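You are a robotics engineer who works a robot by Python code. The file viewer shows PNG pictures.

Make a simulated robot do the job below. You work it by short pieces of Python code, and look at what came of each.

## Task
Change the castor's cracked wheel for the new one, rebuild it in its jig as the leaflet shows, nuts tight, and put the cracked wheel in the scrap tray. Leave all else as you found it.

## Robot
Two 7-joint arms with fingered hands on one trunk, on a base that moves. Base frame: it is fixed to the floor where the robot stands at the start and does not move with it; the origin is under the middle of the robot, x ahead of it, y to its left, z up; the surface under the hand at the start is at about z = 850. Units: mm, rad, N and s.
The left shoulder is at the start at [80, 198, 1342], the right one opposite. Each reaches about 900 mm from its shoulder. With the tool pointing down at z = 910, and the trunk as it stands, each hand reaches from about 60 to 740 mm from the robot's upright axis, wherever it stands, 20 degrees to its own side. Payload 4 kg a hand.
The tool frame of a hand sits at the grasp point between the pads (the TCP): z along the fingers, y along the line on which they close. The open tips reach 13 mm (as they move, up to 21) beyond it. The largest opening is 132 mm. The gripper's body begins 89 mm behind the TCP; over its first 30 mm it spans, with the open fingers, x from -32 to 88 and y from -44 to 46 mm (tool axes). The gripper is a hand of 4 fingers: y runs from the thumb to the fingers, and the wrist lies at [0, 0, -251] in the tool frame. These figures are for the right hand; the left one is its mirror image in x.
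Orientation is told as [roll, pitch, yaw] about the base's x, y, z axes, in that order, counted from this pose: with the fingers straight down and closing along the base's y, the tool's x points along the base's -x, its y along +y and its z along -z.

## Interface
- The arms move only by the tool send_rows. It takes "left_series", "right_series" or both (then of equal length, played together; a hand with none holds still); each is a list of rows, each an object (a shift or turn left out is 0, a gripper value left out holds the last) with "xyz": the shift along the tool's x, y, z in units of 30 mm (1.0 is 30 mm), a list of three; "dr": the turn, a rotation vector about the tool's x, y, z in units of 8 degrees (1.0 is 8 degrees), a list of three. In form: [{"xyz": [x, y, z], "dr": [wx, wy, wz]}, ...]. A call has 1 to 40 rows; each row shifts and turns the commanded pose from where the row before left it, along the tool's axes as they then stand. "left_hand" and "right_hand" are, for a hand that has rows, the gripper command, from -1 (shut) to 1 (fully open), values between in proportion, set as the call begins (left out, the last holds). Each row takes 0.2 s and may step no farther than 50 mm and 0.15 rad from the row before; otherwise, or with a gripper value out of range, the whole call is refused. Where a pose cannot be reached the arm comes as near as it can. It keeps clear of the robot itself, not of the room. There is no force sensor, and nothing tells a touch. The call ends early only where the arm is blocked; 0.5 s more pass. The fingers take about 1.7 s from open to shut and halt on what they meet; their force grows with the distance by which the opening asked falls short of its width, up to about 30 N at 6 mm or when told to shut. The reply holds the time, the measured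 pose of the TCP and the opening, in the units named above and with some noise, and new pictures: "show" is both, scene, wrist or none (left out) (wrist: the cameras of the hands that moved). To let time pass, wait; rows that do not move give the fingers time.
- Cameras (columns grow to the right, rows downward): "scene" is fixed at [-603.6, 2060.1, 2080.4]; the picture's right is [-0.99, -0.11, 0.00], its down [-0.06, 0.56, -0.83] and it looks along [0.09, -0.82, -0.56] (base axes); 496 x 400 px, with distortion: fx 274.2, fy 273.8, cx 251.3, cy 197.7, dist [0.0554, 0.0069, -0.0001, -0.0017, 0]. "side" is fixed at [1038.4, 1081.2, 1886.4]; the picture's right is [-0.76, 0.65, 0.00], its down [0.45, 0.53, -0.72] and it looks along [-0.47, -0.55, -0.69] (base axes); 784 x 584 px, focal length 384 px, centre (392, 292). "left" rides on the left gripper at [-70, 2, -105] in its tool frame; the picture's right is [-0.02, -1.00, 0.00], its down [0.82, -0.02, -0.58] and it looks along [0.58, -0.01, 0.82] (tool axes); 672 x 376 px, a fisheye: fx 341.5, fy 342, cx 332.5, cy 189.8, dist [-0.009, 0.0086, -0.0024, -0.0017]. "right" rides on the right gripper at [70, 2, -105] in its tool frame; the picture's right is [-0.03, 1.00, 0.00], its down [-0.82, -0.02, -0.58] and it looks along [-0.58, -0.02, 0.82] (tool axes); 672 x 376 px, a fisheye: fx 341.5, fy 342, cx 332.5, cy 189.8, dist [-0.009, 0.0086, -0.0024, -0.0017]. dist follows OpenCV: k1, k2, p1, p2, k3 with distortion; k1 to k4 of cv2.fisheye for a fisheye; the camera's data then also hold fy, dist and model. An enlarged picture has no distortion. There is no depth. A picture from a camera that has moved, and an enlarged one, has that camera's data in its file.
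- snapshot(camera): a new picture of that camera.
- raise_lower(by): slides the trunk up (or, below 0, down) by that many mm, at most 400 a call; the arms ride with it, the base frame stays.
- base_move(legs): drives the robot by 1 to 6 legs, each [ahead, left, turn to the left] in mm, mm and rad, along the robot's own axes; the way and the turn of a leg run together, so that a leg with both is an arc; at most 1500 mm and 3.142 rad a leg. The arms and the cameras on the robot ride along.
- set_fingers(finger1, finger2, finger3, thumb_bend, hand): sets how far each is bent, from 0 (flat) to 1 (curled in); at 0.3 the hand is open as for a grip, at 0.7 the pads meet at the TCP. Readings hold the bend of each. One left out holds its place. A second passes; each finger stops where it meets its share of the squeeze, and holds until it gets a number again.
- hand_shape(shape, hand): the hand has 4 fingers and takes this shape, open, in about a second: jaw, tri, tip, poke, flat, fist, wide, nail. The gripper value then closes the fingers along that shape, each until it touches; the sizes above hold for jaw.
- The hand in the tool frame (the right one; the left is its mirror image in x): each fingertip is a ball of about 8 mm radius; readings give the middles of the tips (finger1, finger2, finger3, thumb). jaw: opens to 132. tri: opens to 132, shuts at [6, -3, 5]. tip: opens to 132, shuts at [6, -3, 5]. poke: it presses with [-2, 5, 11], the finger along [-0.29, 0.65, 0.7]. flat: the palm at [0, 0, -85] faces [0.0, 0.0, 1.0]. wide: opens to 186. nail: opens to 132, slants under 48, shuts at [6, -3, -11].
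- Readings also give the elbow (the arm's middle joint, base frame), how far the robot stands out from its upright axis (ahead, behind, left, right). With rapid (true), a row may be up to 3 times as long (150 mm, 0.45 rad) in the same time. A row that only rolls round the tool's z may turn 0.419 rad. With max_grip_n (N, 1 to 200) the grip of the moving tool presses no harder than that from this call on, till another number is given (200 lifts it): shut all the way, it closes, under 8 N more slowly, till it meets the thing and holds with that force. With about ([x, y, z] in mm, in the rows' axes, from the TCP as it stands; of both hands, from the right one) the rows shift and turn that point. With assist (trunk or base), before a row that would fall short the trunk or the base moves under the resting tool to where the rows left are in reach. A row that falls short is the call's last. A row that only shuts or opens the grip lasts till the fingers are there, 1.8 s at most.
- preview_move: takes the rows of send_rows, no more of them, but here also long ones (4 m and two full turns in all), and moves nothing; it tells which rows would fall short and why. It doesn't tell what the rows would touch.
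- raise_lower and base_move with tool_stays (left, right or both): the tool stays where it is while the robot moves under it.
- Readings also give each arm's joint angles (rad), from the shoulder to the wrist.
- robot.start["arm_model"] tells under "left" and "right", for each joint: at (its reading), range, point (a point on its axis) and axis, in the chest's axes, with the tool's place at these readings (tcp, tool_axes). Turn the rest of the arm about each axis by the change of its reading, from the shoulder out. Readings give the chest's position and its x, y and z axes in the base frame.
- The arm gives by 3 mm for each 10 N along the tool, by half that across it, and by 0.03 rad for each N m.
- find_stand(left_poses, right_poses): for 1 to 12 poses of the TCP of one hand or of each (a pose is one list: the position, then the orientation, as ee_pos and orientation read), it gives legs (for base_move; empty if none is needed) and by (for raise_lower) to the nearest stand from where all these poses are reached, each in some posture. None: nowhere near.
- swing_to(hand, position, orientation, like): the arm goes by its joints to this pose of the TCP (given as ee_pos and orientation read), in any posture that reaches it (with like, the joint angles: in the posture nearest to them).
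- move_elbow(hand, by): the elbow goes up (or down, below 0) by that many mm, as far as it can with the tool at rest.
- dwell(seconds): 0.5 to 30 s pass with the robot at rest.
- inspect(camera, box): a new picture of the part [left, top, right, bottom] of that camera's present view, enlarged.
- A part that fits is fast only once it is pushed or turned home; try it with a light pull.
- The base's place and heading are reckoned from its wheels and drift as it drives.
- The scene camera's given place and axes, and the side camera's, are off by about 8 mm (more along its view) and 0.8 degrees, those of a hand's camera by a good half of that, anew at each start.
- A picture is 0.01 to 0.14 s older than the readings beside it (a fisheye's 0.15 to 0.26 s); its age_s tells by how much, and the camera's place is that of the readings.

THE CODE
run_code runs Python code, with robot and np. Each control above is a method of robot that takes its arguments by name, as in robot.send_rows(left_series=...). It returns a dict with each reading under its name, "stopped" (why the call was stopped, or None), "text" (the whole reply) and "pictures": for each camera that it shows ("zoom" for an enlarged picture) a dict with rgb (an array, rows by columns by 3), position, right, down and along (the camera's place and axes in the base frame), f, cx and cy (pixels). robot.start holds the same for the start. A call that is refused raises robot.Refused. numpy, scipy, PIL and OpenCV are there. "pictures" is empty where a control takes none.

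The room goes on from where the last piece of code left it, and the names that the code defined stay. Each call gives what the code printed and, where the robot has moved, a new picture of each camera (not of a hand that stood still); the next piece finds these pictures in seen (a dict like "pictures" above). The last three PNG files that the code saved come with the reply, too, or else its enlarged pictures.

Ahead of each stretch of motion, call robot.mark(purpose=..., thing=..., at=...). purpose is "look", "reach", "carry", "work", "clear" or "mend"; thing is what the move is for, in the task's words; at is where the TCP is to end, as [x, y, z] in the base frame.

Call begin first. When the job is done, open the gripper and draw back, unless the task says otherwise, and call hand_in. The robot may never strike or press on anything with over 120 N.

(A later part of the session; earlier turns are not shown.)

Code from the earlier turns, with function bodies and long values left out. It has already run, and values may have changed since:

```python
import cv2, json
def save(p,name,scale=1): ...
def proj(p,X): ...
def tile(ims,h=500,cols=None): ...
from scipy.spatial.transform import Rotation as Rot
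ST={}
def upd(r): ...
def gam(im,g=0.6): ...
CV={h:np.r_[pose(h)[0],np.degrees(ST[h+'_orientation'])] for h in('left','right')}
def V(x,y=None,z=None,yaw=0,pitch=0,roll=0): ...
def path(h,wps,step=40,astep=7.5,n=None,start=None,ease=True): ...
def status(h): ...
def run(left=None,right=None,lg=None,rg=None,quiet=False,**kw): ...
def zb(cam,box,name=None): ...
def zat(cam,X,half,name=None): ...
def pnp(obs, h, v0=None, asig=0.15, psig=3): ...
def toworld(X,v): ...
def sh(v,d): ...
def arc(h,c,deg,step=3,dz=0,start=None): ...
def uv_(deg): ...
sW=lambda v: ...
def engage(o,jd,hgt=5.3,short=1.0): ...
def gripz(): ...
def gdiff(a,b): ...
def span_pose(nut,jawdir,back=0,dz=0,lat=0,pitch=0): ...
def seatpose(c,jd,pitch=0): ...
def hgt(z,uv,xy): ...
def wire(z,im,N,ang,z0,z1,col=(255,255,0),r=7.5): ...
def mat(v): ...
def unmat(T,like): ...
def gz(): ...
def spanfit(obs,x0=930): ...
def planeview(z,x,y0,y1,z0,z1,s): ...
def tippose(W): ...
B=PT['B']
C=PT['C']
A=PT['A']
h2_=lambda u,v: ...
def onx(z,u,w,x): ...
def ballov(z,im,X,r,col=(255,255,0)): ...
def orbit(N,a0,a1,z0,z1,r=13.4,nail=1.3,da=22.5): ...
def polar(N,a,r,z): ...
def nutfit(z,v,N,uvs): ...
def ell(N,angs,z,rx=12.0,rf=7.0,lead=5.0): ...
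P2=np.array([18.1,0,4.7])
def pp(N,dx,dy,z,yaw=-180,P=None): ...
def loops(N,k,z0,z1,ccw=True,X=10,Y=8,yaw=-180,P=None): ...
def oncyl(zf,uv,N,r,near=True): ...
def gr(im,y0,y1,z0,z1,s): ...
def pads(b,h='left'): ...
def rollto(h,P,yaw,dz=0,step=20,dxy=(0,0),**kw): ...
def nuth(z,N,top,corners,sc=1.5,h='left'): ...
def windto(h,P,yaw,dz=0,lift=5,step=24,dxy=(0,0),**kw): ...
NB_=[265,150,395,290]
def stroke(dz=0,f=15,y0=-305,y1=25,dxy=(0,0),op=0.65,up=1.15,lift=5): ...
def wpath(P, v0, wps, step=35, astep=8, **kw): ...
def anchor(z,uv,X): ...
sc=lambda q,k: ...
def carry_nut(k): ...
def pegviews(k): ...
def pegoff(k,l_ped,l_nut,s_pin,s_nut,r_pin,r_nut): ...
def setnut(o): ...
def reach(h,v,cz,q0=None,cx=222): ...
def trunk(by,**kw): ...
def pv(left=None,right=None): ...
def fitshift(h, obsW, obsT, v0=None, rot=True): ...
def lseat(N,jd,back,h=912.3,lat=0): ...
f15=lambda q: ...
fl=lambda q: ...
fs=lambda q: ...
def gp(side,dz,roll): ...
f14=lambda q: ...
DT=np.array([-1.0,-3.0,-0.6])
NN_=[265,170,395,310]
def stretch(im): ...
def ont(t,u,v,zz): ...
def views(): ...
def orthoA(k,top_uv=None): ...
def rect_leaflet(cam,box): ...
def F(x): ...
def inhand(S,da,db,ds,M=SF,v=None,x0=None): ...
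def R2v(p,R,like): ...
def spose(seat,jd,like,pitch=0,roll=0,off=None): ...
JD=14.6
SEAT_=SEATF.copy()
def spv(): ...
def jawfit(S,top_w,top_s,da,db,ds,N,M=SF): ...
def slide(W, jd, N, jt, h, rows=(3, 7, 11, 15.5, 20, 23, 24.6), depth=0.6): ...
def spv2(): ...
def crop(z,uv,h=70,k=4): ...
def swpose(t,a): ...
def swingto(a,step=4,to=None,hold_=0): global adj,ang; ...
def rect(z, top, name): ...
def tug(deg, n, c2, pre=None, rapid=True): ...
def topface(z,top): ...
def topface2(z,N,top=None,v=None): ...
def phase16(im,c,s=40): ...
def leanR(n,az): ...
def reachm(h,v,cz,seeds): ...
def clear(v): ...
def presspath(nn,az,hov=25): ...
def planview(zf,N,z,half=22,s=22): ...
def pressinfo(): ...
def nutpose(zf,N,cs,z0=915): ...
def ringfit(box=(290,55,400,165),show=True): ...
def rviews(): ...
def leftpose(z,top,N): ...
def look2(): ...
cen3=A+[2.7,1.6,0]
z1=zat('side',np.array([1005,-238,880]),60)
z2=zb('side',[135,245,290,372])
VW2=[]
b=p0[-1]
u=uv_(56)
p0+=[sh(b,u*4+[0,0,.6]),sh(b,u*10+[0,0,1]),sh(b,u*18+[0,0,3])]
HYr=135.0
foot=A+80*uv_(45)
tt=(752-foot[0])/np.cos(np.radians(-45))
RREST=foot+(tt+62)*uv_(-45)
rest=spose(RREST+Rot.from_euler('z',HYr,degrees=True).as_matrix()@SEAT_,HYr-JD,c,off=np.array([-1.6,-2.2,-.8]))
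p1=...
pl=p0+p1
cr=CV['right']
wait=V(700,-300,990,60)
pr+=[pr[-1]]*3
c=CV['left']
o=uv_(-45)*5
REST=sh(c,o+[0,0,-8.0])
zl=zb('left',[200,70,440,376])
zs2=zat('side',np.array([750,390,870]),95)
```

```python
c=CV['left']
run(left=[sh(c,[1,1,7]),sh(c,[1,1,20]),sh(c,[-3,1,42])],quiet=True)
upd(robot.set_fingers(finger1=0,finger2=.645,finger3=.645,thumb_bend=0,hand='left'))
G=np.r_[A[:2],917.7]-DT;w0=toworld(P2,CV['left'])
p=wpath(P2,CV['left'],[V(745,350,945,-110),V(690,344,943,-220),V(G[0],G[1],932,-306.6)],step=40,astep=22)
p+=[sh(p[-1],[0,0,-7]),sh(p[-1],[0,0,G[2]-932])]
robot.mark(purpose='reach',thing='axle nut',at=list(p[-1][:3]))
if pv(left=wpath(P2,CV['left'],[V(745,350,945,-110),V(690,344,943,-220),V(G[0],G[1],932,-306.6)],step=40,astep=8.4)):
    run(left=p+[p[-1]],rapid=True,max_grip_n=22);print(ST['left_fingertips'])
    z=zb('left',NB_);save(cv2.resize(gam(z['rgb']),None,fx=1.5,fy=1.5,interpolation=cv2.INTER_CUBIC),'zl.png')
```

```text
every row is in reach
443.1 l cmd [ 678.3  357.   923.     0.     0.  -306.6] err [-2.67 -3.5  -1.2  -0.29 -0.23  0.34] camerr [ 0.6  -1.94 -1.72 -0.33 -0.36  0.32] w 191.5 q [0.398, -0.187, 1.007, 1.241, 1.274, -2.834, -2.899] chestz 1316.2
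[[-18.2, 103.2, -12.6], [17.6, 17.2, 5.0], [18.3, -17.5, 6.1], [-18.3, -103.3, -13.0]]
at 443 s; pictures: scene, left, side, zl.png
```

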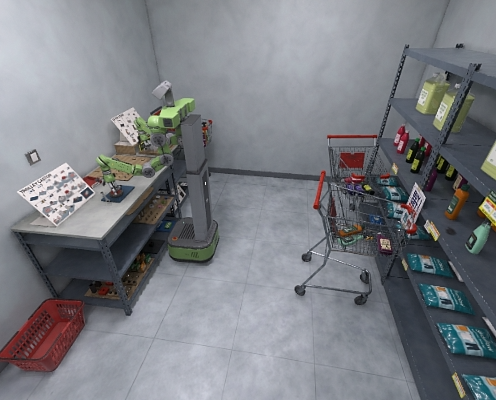

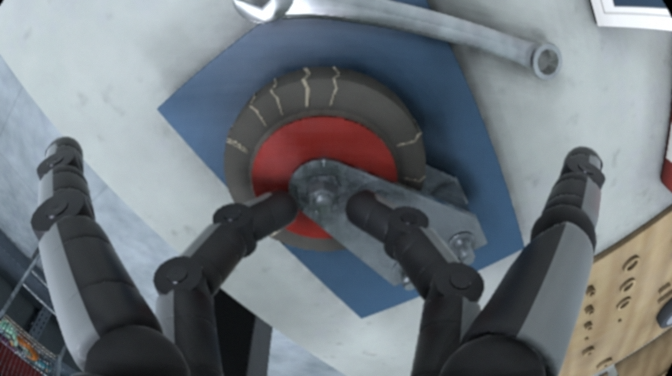

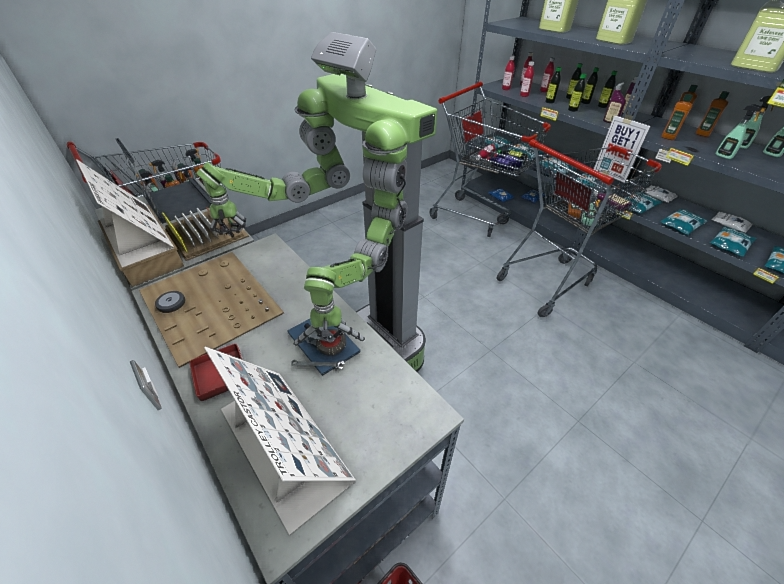

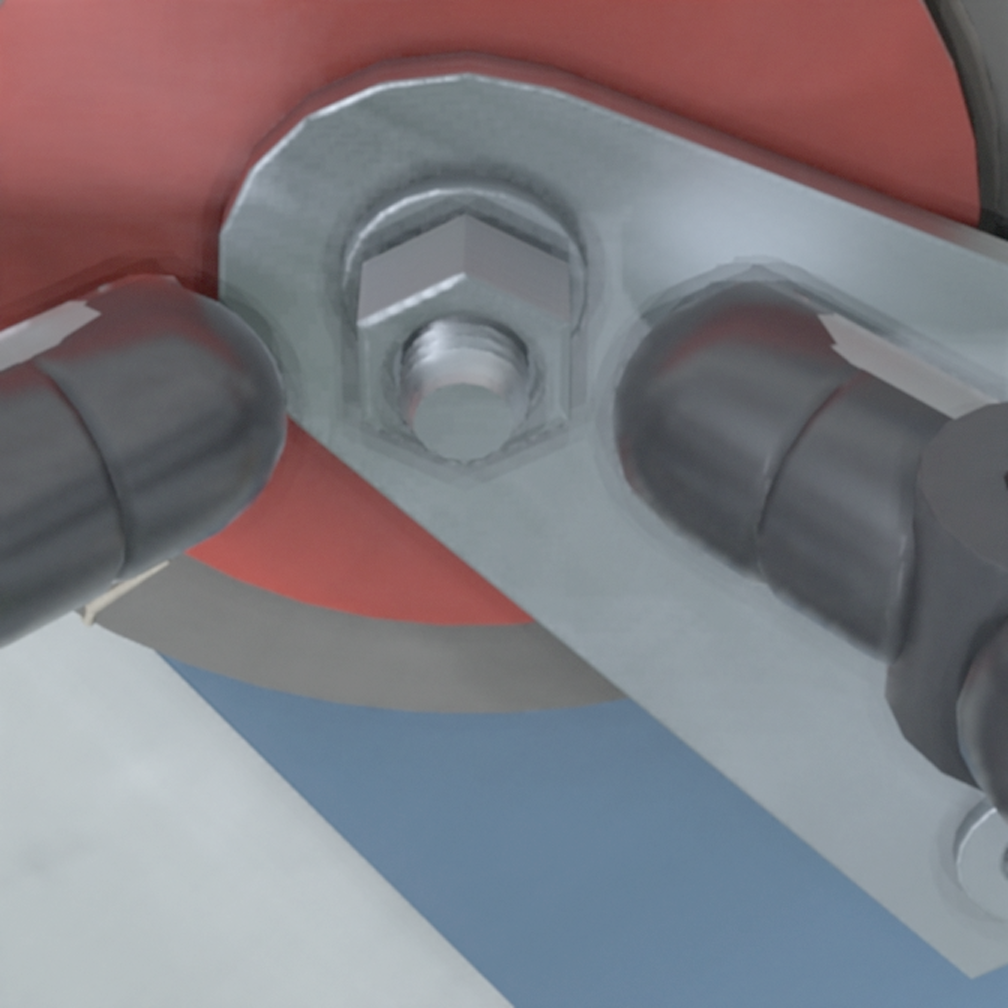

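```python
robot.mark(purpose='work',thing='axle nut',at=list(CV['left'][:3]))
pads(0.75);rollto('left',P2,33.4,dz=1.15);pads(0.65);z1=zb('left',NB_)
save(cv2.resize(gam(z1['rgb']),None,fx=1.5,fy=1.5,interpolation=cv2.INTER_CUBIC),'zl.png')
```

```text
444.0 pads [[18.0, 8.8, 1.7], [18.8, -8.9, 2.1]]
448.0 yaw 33.4 err [-1.4 -3.3  2.8  0.2  0.2  0.6] tips [[17.6, 9.1, 2.6], [18.8, -8.9, 2.1]] q7 2.608
  449.1 pads [[17.9, 16.2, 6.2], [18.5, -17.4, 4.7]]
at 449 s; pictures: scene, left, side, zl.png
```

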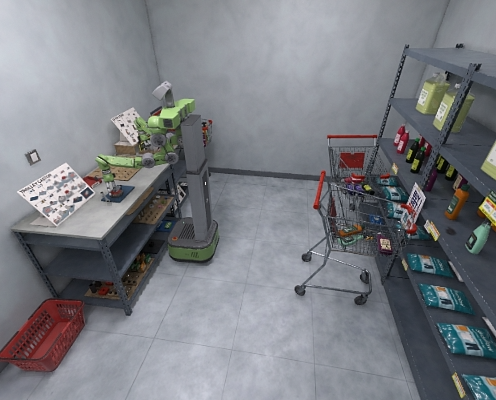

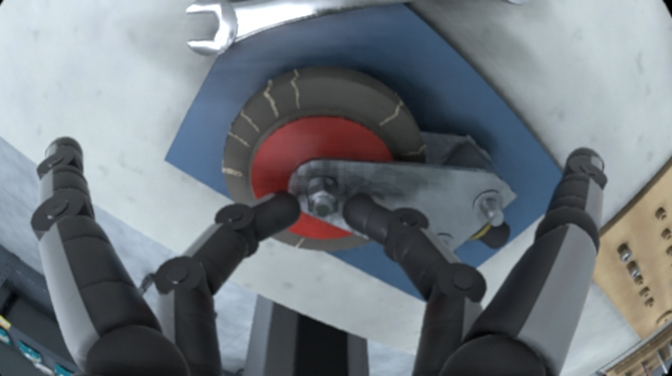

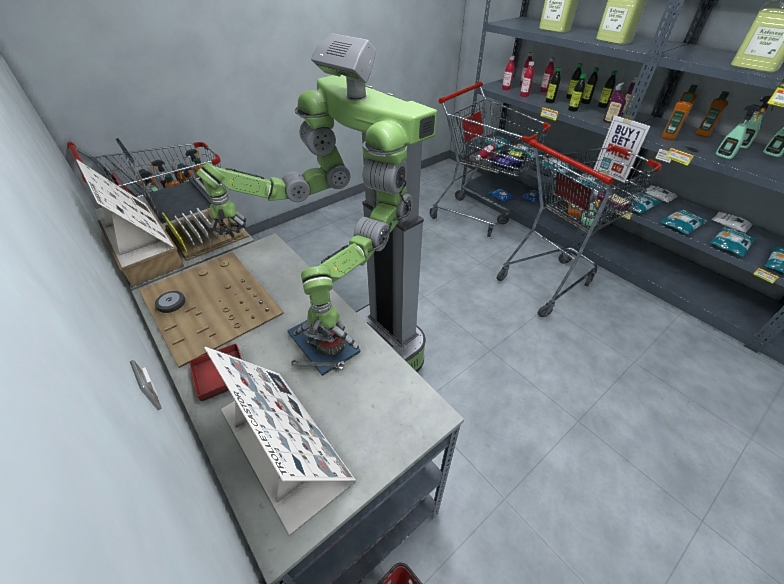

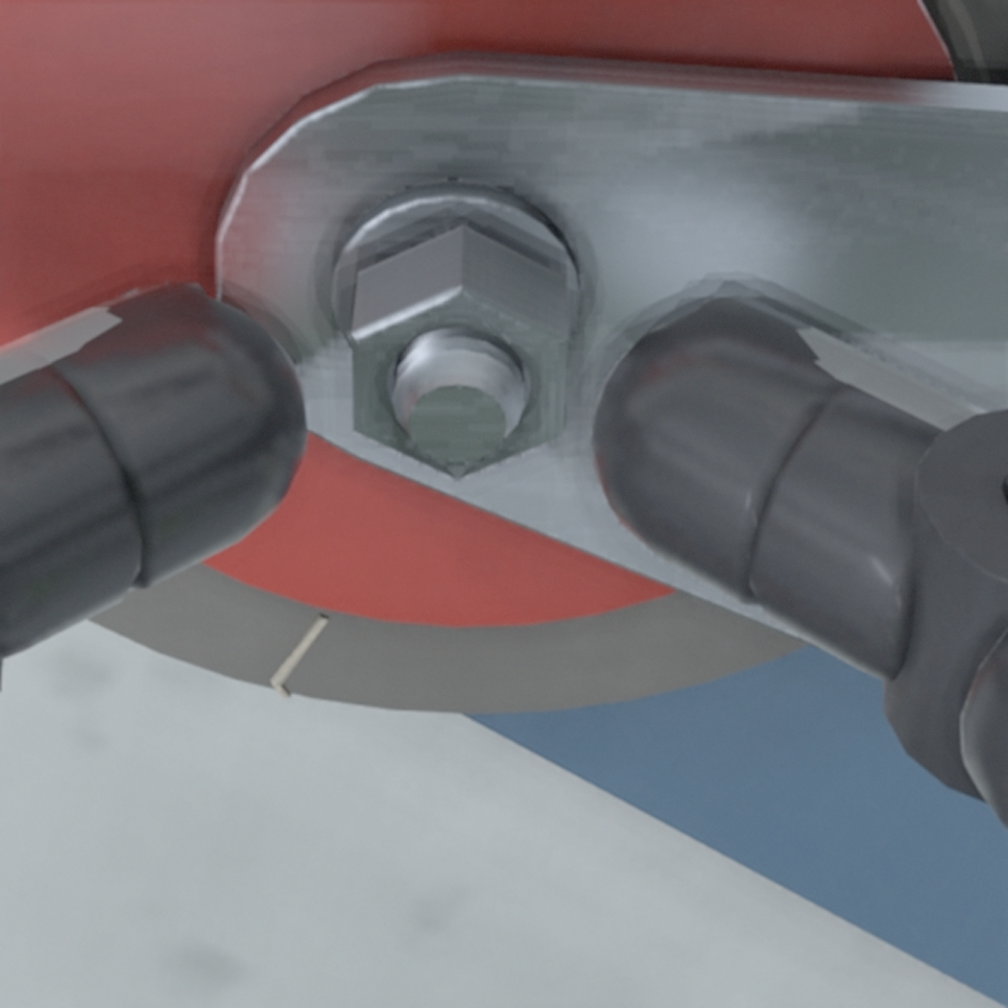

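```python
zs_=[]
for f_ in (18,14,12):
    zs_.append(stroke(dz=-1.15,f=f_,y0=-303,y1=48,op=0.65,up=1.15))
save(tile([gam(z_['rgb']) for z_ in zs_],660),'zl.png');print(toworld(P2,CV['left'])+DT)
```

```text
453.0 yaw -303 err [-1.4 -1.9 -0.1 -0.1 -0.2  0.1] tips [[17.9, 16.2, 6.2], [18.5, -15.3, 4.6]] q7 -2.808
  453.8 pads [[17.5, 12.4, 4.9], [17.1, -12.3, 4.4]]
458.3 yaw 48 err [-1.1 -2.8  2.9 -0.2 -0.1  0.8] tips [[18.2, 8.8, 3.4], [18.2, -9.9, 3.9]] q7 2.857
  459.5 pads [[17.9, 16.2, 4.0], [18.2, -15.8, 3.8]]
463.4 yaw -303 err [-1.5 -2.6 -0.7 -0.1  0.1  0.4] tips [[18.1, 16.3, 5.5], [18.4, -15.8, 4.9]] q7 -2.803
  464.4 pads [[18.3, 13.7, 4.7], [18.0, -12.0, 4.3]]
468.8 yaw 48 err [-2.  -2.1  1.1  0.1  0.1  0.5] tips [[17.6, 12.5, 4.5], [18.0, -12.0, 4.3]] q7 2.848
  469.7 pads [[18.4, 16.9, 5.6], [17.6, -17.3, 4.7]]
473.5 yaw -303 err [-2.5 -3.6  0.6 -0.1  0.   0.3] tips [[18.4, 16.9, 5.6], [18.0, -16.0, 4.5]] q7 -2.897
  474.4 pads [[17.4, 13.0, 4.9], [18.0, -12.6, 4.0]]
478.8 yaw 48 err [-0.8 -3.5  0.7  0.3 -0.1  0.5] tips [[17.9, 11.5, 2.3], [17.6, -12.0, 3.2]] q7 2.883
  480.1 pads [[18.0, 16.7, 5.0], [18.2, -16.2, 4.7]]
[666.48 339.47 918.85]
at 480 s; pictures: scene, left, side, zl.png
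```

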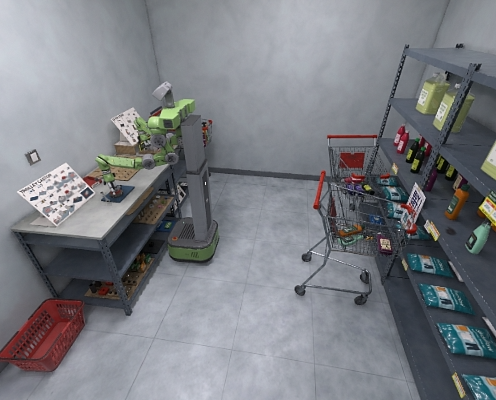

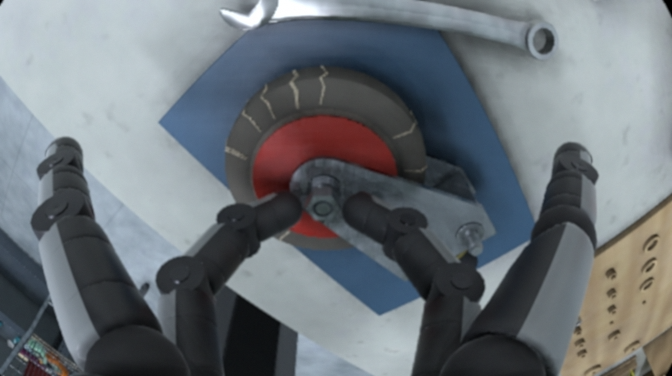

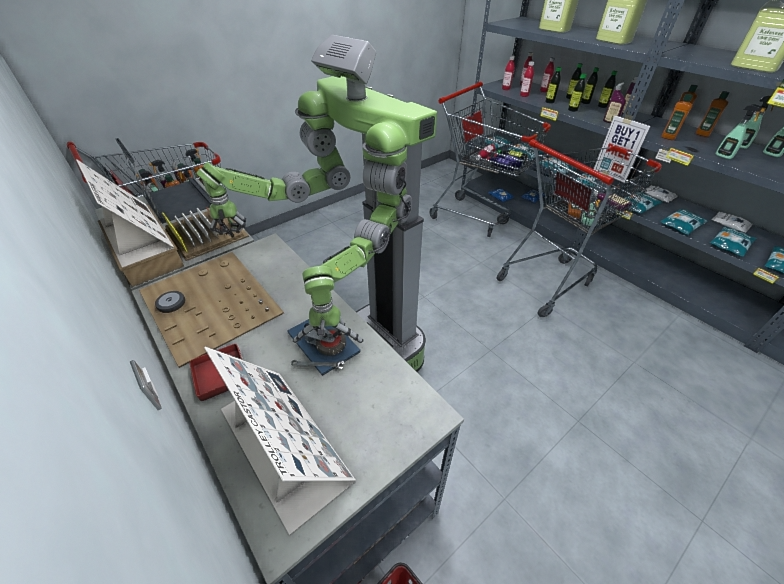

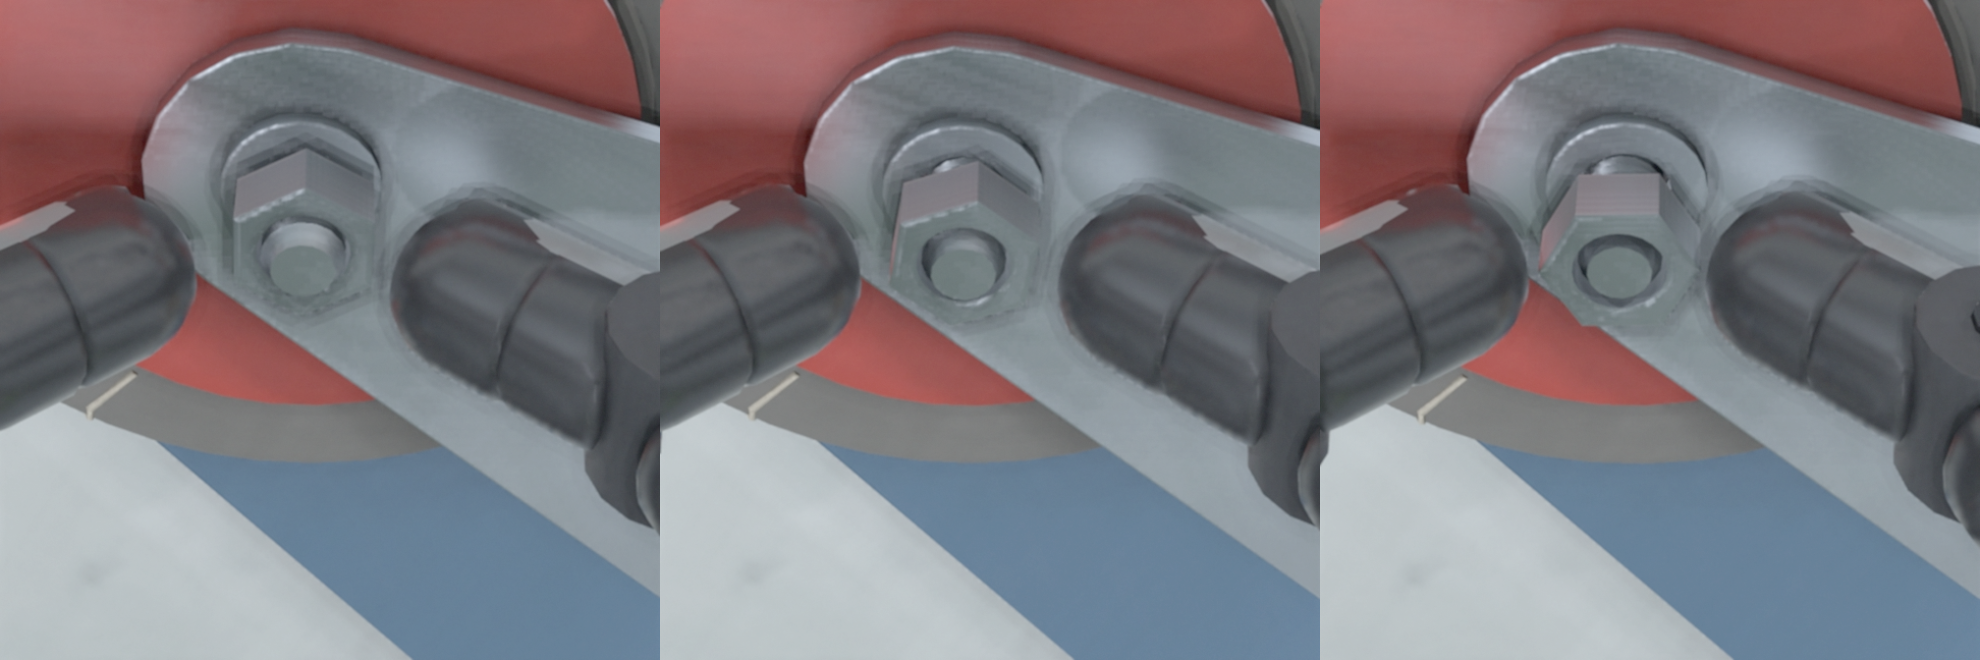

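```python
import inspect as _i
print(NB_,NN_)
z1=zb('left',NB_);s1=zat('side',[666.5,339.5,915],40)
save(tile([gam(z1['rgb'],.7),gam(s1['rgb'],.7)],640),'c0.png')
print(ST['left_fingertips'],status('left'))
```

```text
[265, 150, 395, 290] [265, 170, 395, 310]
[[-18.2, 103.2, -12.6], [18.0, 16.7, 5.0], [18.2, -16.2, 4.7], [-17.9, -104.2, -12.6]] l cmd [679.6 355.9 924.2   0.    0.   48. ] err [-1.89 -2.62 -0.35  0.29 -0.06  0.24] camerr [ 0.97 -2.75  0.3   0.24 -0.2   0.31] w 192.1 q [0.389, -0.424, 1.649, 0.607, 0.848, -2.318, 2.878] chestz 1308.2
at 480 s; pictures: c0.png
```

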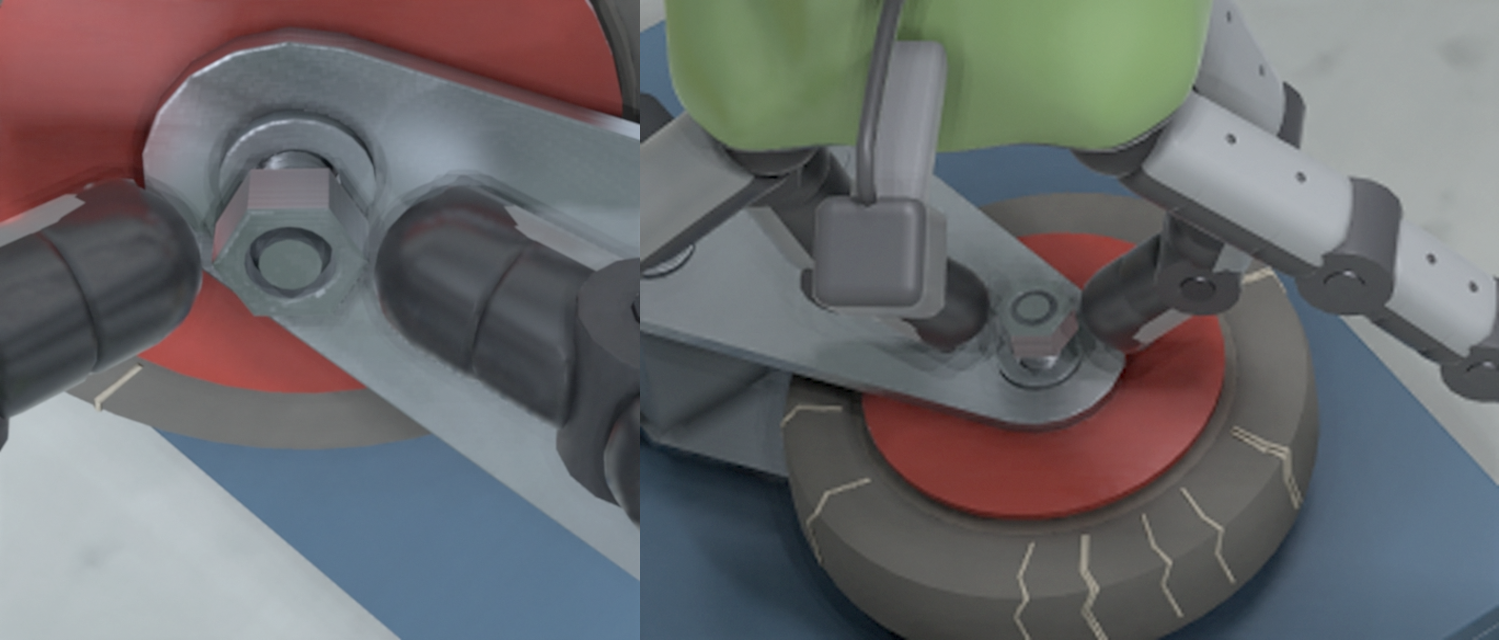

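```python
robot.mark(purpose='work',thing='axle nut',at=list(CV['left'][:3]))
z1=stroke(dz=-1.15,f=10,y0=-303,y1=20,op=0)
s1=zat('side',[666.5,339.5,915],40)
save(tile([gam(z1['rgb'],.7),gam(s1['rgb'],.7)],640),'c1.png')
print(toworld(P2,CV['left'])+DT)
```

```text
483.8 yaw -303 err [ 0.1 -3.6  1.4 -0.2 -0.1  0.5] tips [[18.0, 16.7, 5.0], [18.2, -16.2, 4.7]] q7 -2.793
  484.7 pads [[18.4, 14.5, 4.8], [17.3, -12.9, 4.6]]
488.5 yaw 20 err [ 0.7 -3.2  1.  -0.1  0.2  0.7] tips [[18.5, 13.0, 3.6], [17.3, -12.9, 4.6]] q7 2.393
[666.48 339.47 918.85]
at 488 s; pictures: scene, left, side, c1.png
```

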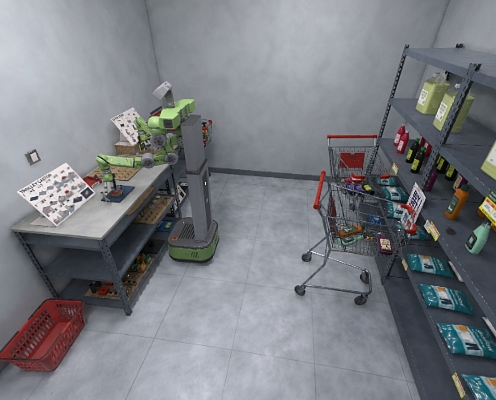

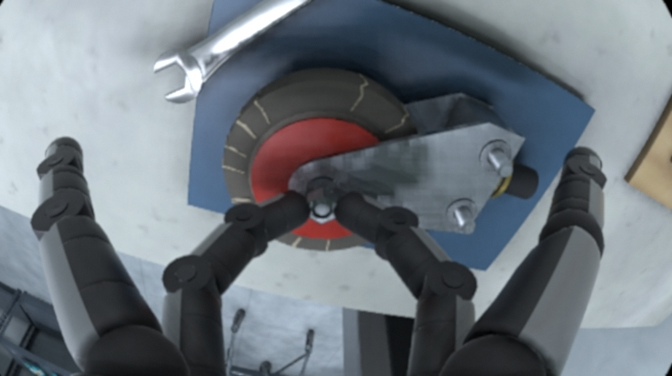

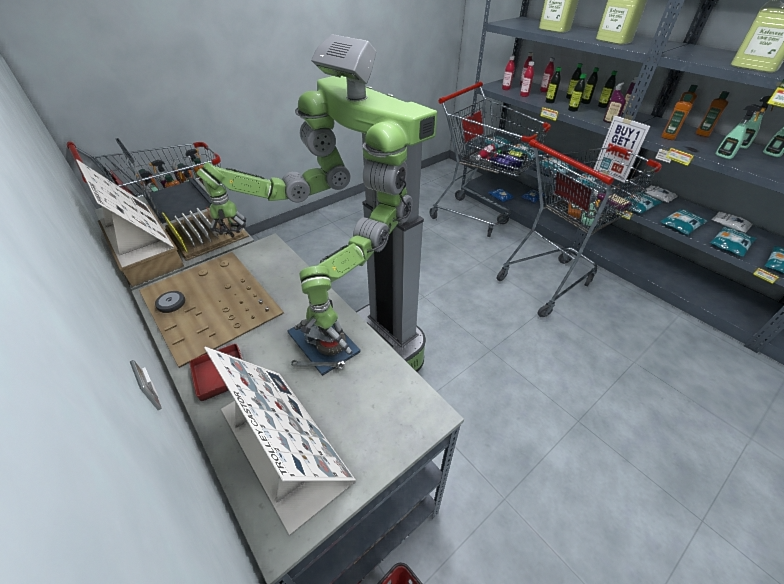

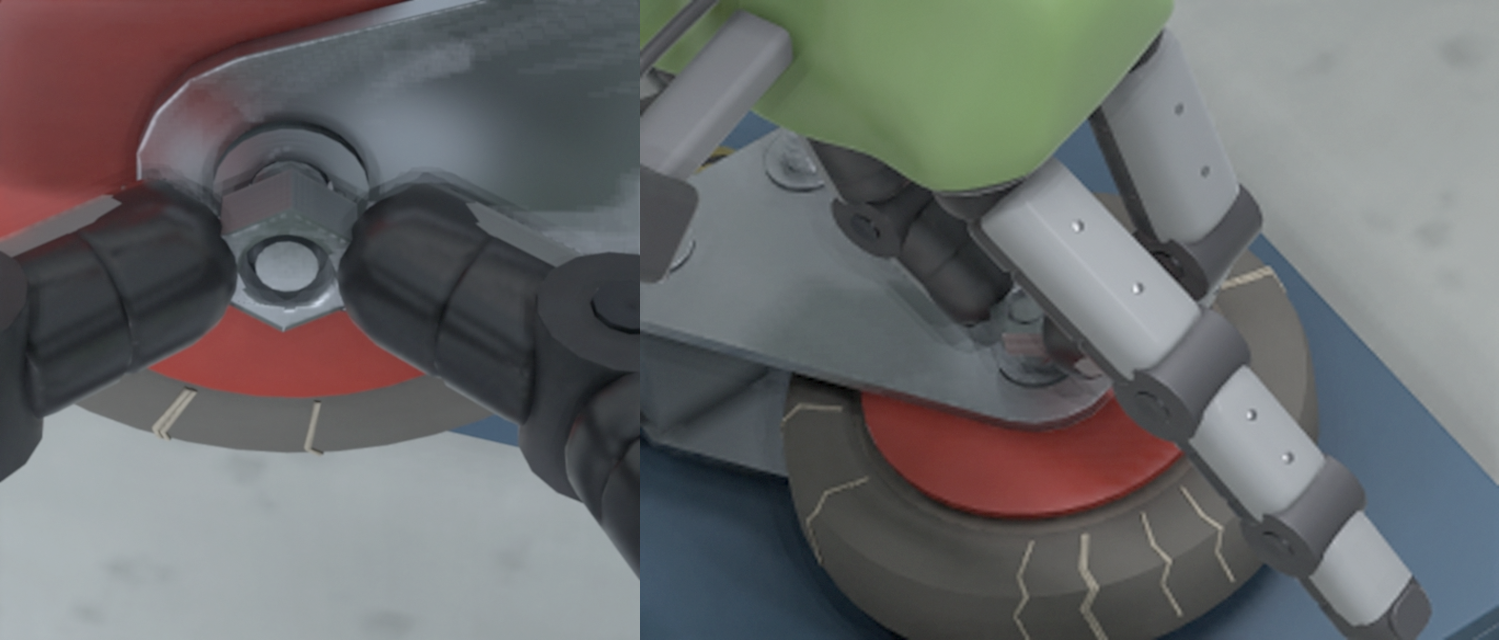

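```python
robot.mark(purpose='carry',thing='axle nut',at=list(sh(CV['left'],[0,0,4])[:3]))
c=CV['left'];run(left=[sh(c,[0,0,2]),sh(c,[0,0,4]),sh(c,[0,0,4])])
z1=zb('left',NB_);s1=zat('side',[666.5,339.5,915],40)
save(tile([gam(z1['rgb'],.7),gam(s1['rgb'],.7)],640),'c2.png');print(ST['left_fingertips'])
```

```text
489.5 l cmd [684.5 348.7 928.2   0.    0.   20. ] err [-0.29 -2.96  3.25 -0.06  0.17  0.63] camerr [ 0.56 -3.15  1.69 -0.01  0.12  0.52] w 190.6 q [0.37, -0.401, 1.665, 0.578, 0.866, -2.334, 2.426] chestz 1306.8
[[-18.2, 103.2, -12.6], [17.7, 10.5, 2.8], [17.8, -10.2, 4.7], [-18.1, -101.4, -11.4]]
at 489 s; pictures: scene, left, side, c2.png
```

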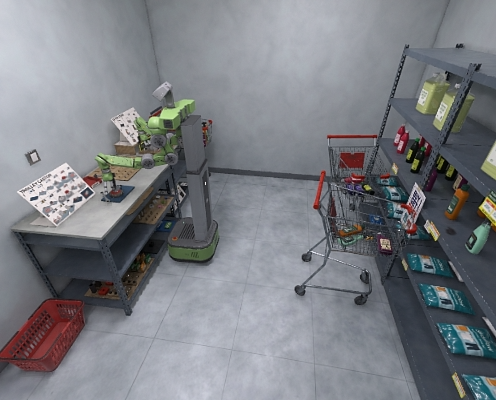

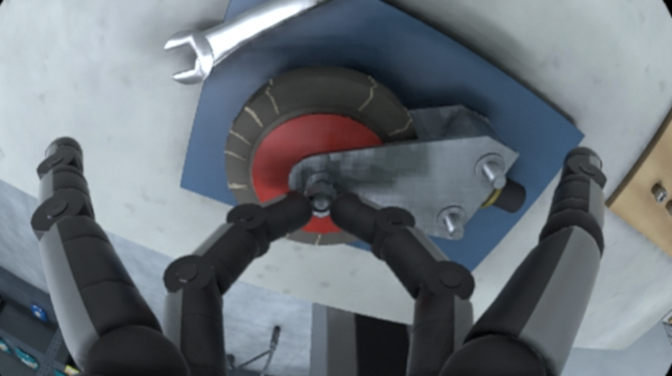

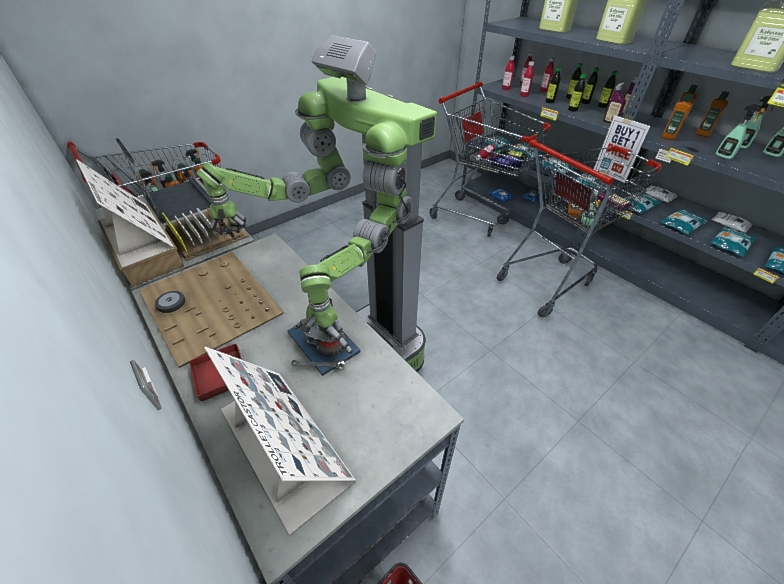

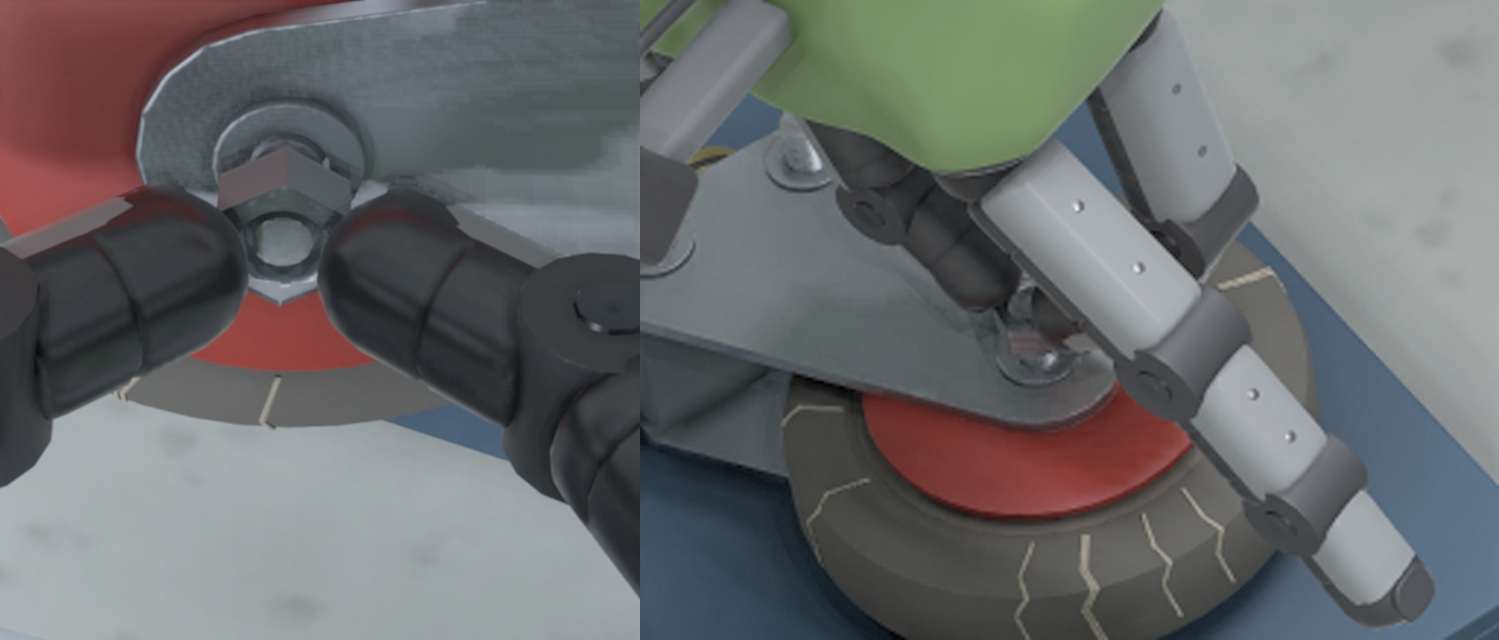

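```python
za=zb('left',[285,170,355,240]);zc=zb('left',[430,130,530,250])
save(tile([stretch(za['rgb']),gam(zc['rgb'],.7)],640),'c3.png');print(za['rgb'].shape,zc['rgb'].shape)
print(status('left'));print(A,B,C)
```

```text
(672, 672, 3) (672, 672, 3)
l cmd [684.5 348.7 928.2   0.    0.   20. ] err [-0.29 -2.96  3.25 -0.06  0.17  0.63] camerr [ 0.56 -3.15  1.69 -0.01  0.12  0.52] w 190.6 q [0.37, -0.401, 1.665, 0.578, 0.866, -2.334, 2.426] chestz 1306.8
[666.48 339.47 920.08] [672.87 270.48 920.44] [706.72 269.13 920.38]
at 489 s; pictures: c3.png
```

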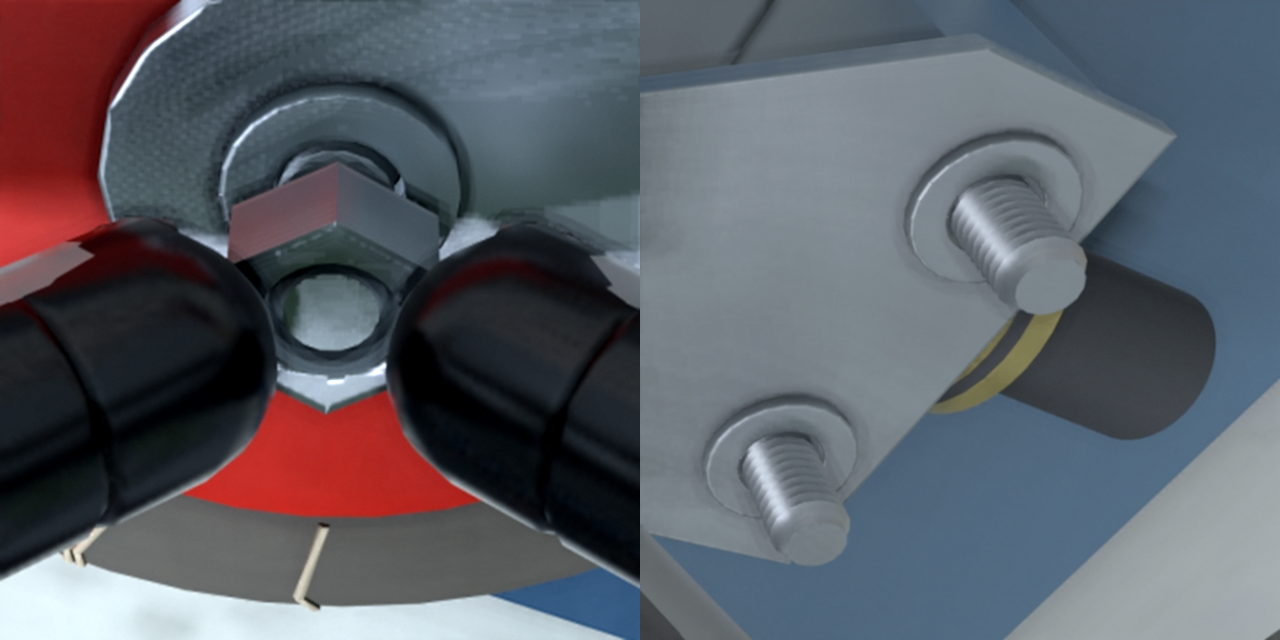

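```python
k_=672/640
v=pnp([(za,{tuple(A):(331*k_,312*k_)}),(zc,{tuple(C):((1050-640)*k_,283*k_),tuple(B):((813-640)*k_,538*k_)})],'left')
print(toworld(P2,v),[toworld(t,v).round(1) for t in ST['left_fingertips']])
```

```text
pnp [684.03 345.74 929.95  -0.28   0.19  20.3 ] d [-0.46 -2.92  1.8  -0.28  0.19  0.3 ] res 0.315
[667.04 339.44 925.31] [array([665.3, 448.9, 942. ]), array([663.8, 349.4, 927.2]), array([670.9, 330. , 925.4]), array([736.2, 257. , 941.8])]
at 489 s; pictures: none, as the robot has not moved
```

```python
robot.mark(purpose='mend',thing='axle nut',at=list(sh(CV['left'],[0,0,-6.5])[:3]))
pads(0.65);c=CV['left'];run(left=[sh(c,[-.3,0,-4]),sh(c,[-.5,0,-6.5])],max_grip_n=12)
pads(0.75)
robot.mark(purpose='work',thing='axle nut',at=list(CV['left'][:3]))
rollto('left',P2,48,dz=0.8,step=14)
z0=zb('left',NB_)
c=CV['left'];run(left=[sh(c,[0,0,2]),sh(c,[0,0,4]),sh(c,[0,0,4])])
z1=zb('left',NB_);s1=zat('side',[666.5,339.5,915],40)
save(tile([gam(z0['rgb'],.7),gam(z1['rgb'],.7),gam(s1['rgb'],.7)],600),'c4.png');print(ST['left_fingertips'])
```

```text
490.8 pads [[18.1, 15.7, 4.3], [18.2, -15.7, 4.1]]
491.5 l cmd [684.  348.7 921.7   0.    0.   20. ] err [ 1.21 -4.16  0.65 -0.06  0.23  0.45] camerr [ 0.76 -3.15 -0.09 -0.16  0.12  0.54] w 192.4 q [0.37, -0.403, 1.648, 0.586, 0.852, -2.313, 2.412] chestz 1306.7
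  492.4 pads [[17.9, 13.3, 4.4], [18.2, -12.7, 2.8]]
493.4 yaw 48 err [-1.2 -4.9  0.6 -0.3 -0.2  0.7] tips [[17.9, 13.3, 4.4], [18.2, -12.7, 2.8]] q7 2.864
494.2 l cmd [679.1 355.9 926.5   0.    0.   48. ] err [-0.79 -3.72  1.35 -0.23 -0.29  0.47] camerr [ 0.44 -4.67  1.14 -0.25 -0.34  0.45] w 192.3 q [0.391, -0.436, 1.679, 0.6, 0.859, -2.323, 2.883] chestz 1303.3
[[-18.2, 103.2, -12.6], [17.9, 13.3, 4.4], [18.2, -12.7, 2.8], [-18.0, -103.3, -13.9]]
at 494 s; pictures: scene, left, side
```

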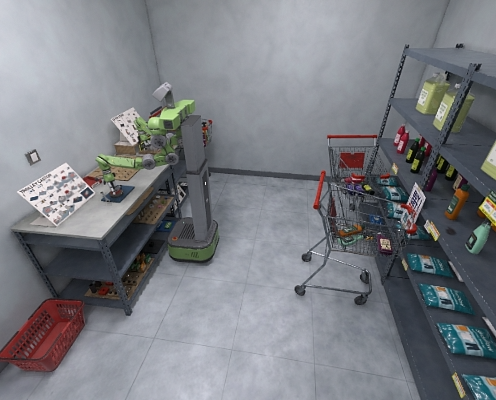

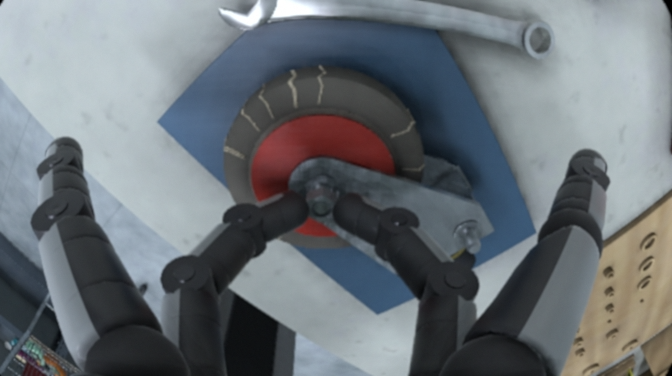

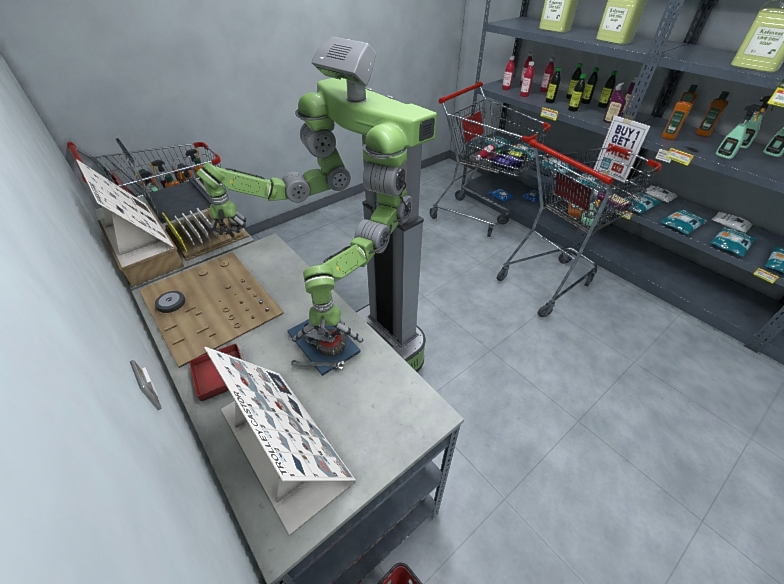

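View c4.png

```text
The path c4.png is not an absolute path, it should start with `/`. Maybe you meant /c4.png?
```

```python
save(tile([gam(z0['rgb'],.7),gam(z1['rgb'],.7),gam(s1['rgb'],.7)],600),'d001.png')
import os;print(os.getcwd(),len(os.listdir('.')))
NIMG=[1]
def show(ims,h=600):
    NIMG[0]+=1;n=f'd{NIMG[0]:03d}.png';save(tile(ims,h),n);return n
```

```text
/workdir/runs/start0 31
at 494 s; pictures: none, as the robot has not moved
```

View /workdir/runs/start0/d001.png

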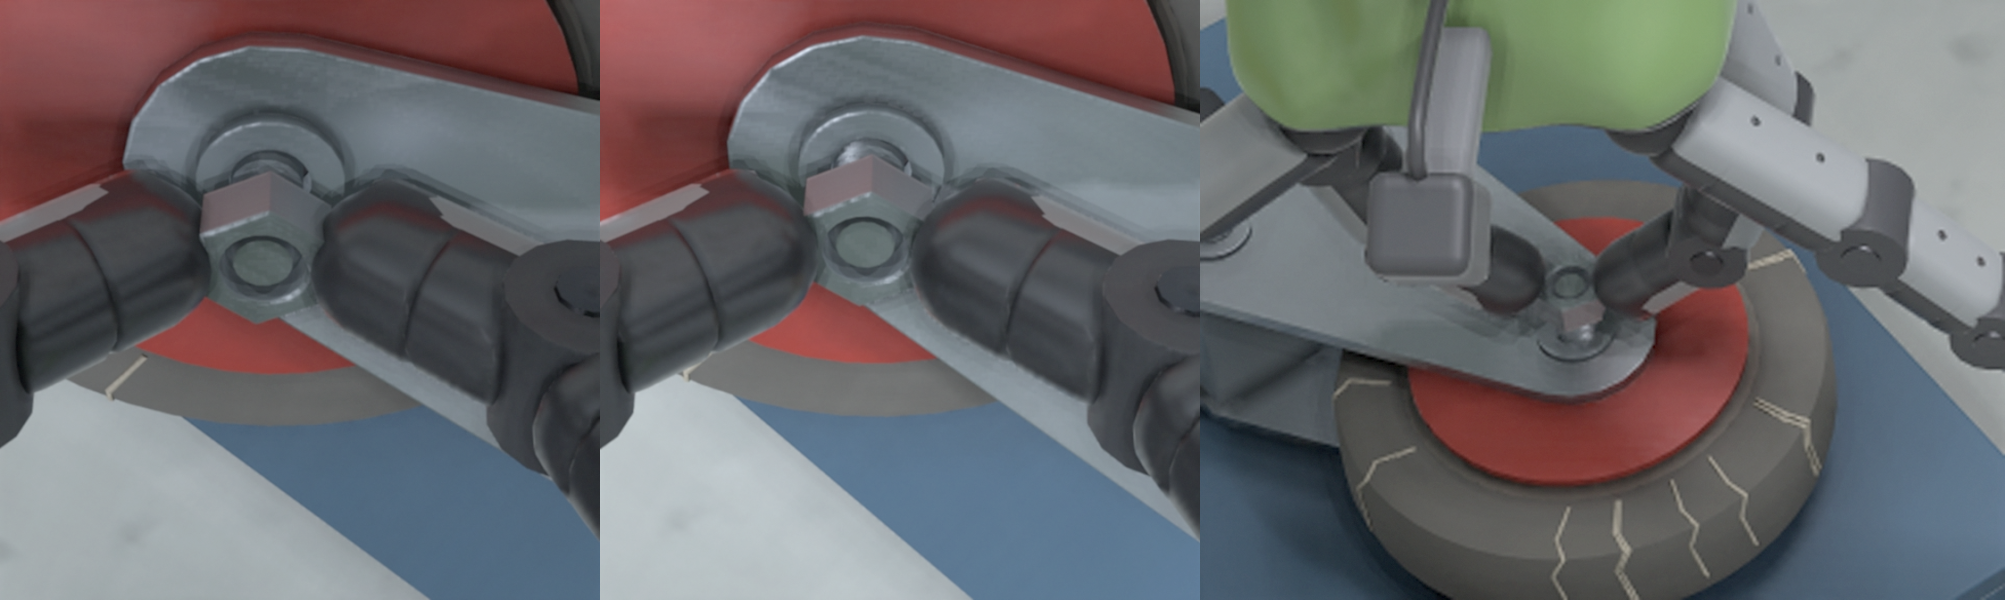

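```python
robot.mark(purpose='work',thing='axle nut',at=list(CV['left'][:3]))
pads(0.65)
windto('left',P2,-252,dz=-5.0,max_grip_n=12,lift=2);pads(0.75)
z0=zb('left',NB_)
rollto('left',P2,10,dz=1.0)
z1=zb('left',NB_);s1=zat('side',[666.5,339.5,915],40)
show([gam(z0['rgb'],.7),gam(z1['rgb'],.7),gam(s1['rgb'],.7)],500);print(status('left'))
```

```text
495.4 pads [[18.5, 16.7, 5.3], [17.8, -15.9, 5.0]]
498.9 yaw -252 err [-3.2 -4.9  1.3 -0.1  0.2  0.4] tips [[18.5, 16.7, 5.3], [17.8, -15.9, 5.0]] q7 -1.927
  499.7 pads [[17.5, 12.1, 4.3], [17.3, -13.0, 3.8]]
502.9 yaw 10 err [-2.3 -4.8  0.   0.  -0.2  0.7] tips [[17.5, 12.1, 4.3], [17.3, -13.0, 3.8]] q7 2.232
l cmd [684.8 345.6 922.5   0.    0.   10. ] err [-2.3  -4.81  0.05  0.   -0.17  0.71] camerr [-1.71 -3.5   0.03 -0.08 -0.27  0.68] w 192.3 q [0.363, -0.436, 1.684, 0.576, 0.838, -2.292, 2.232] chestz 1306.0
at 503 s; pictures: scene, left, side, d002.png
```

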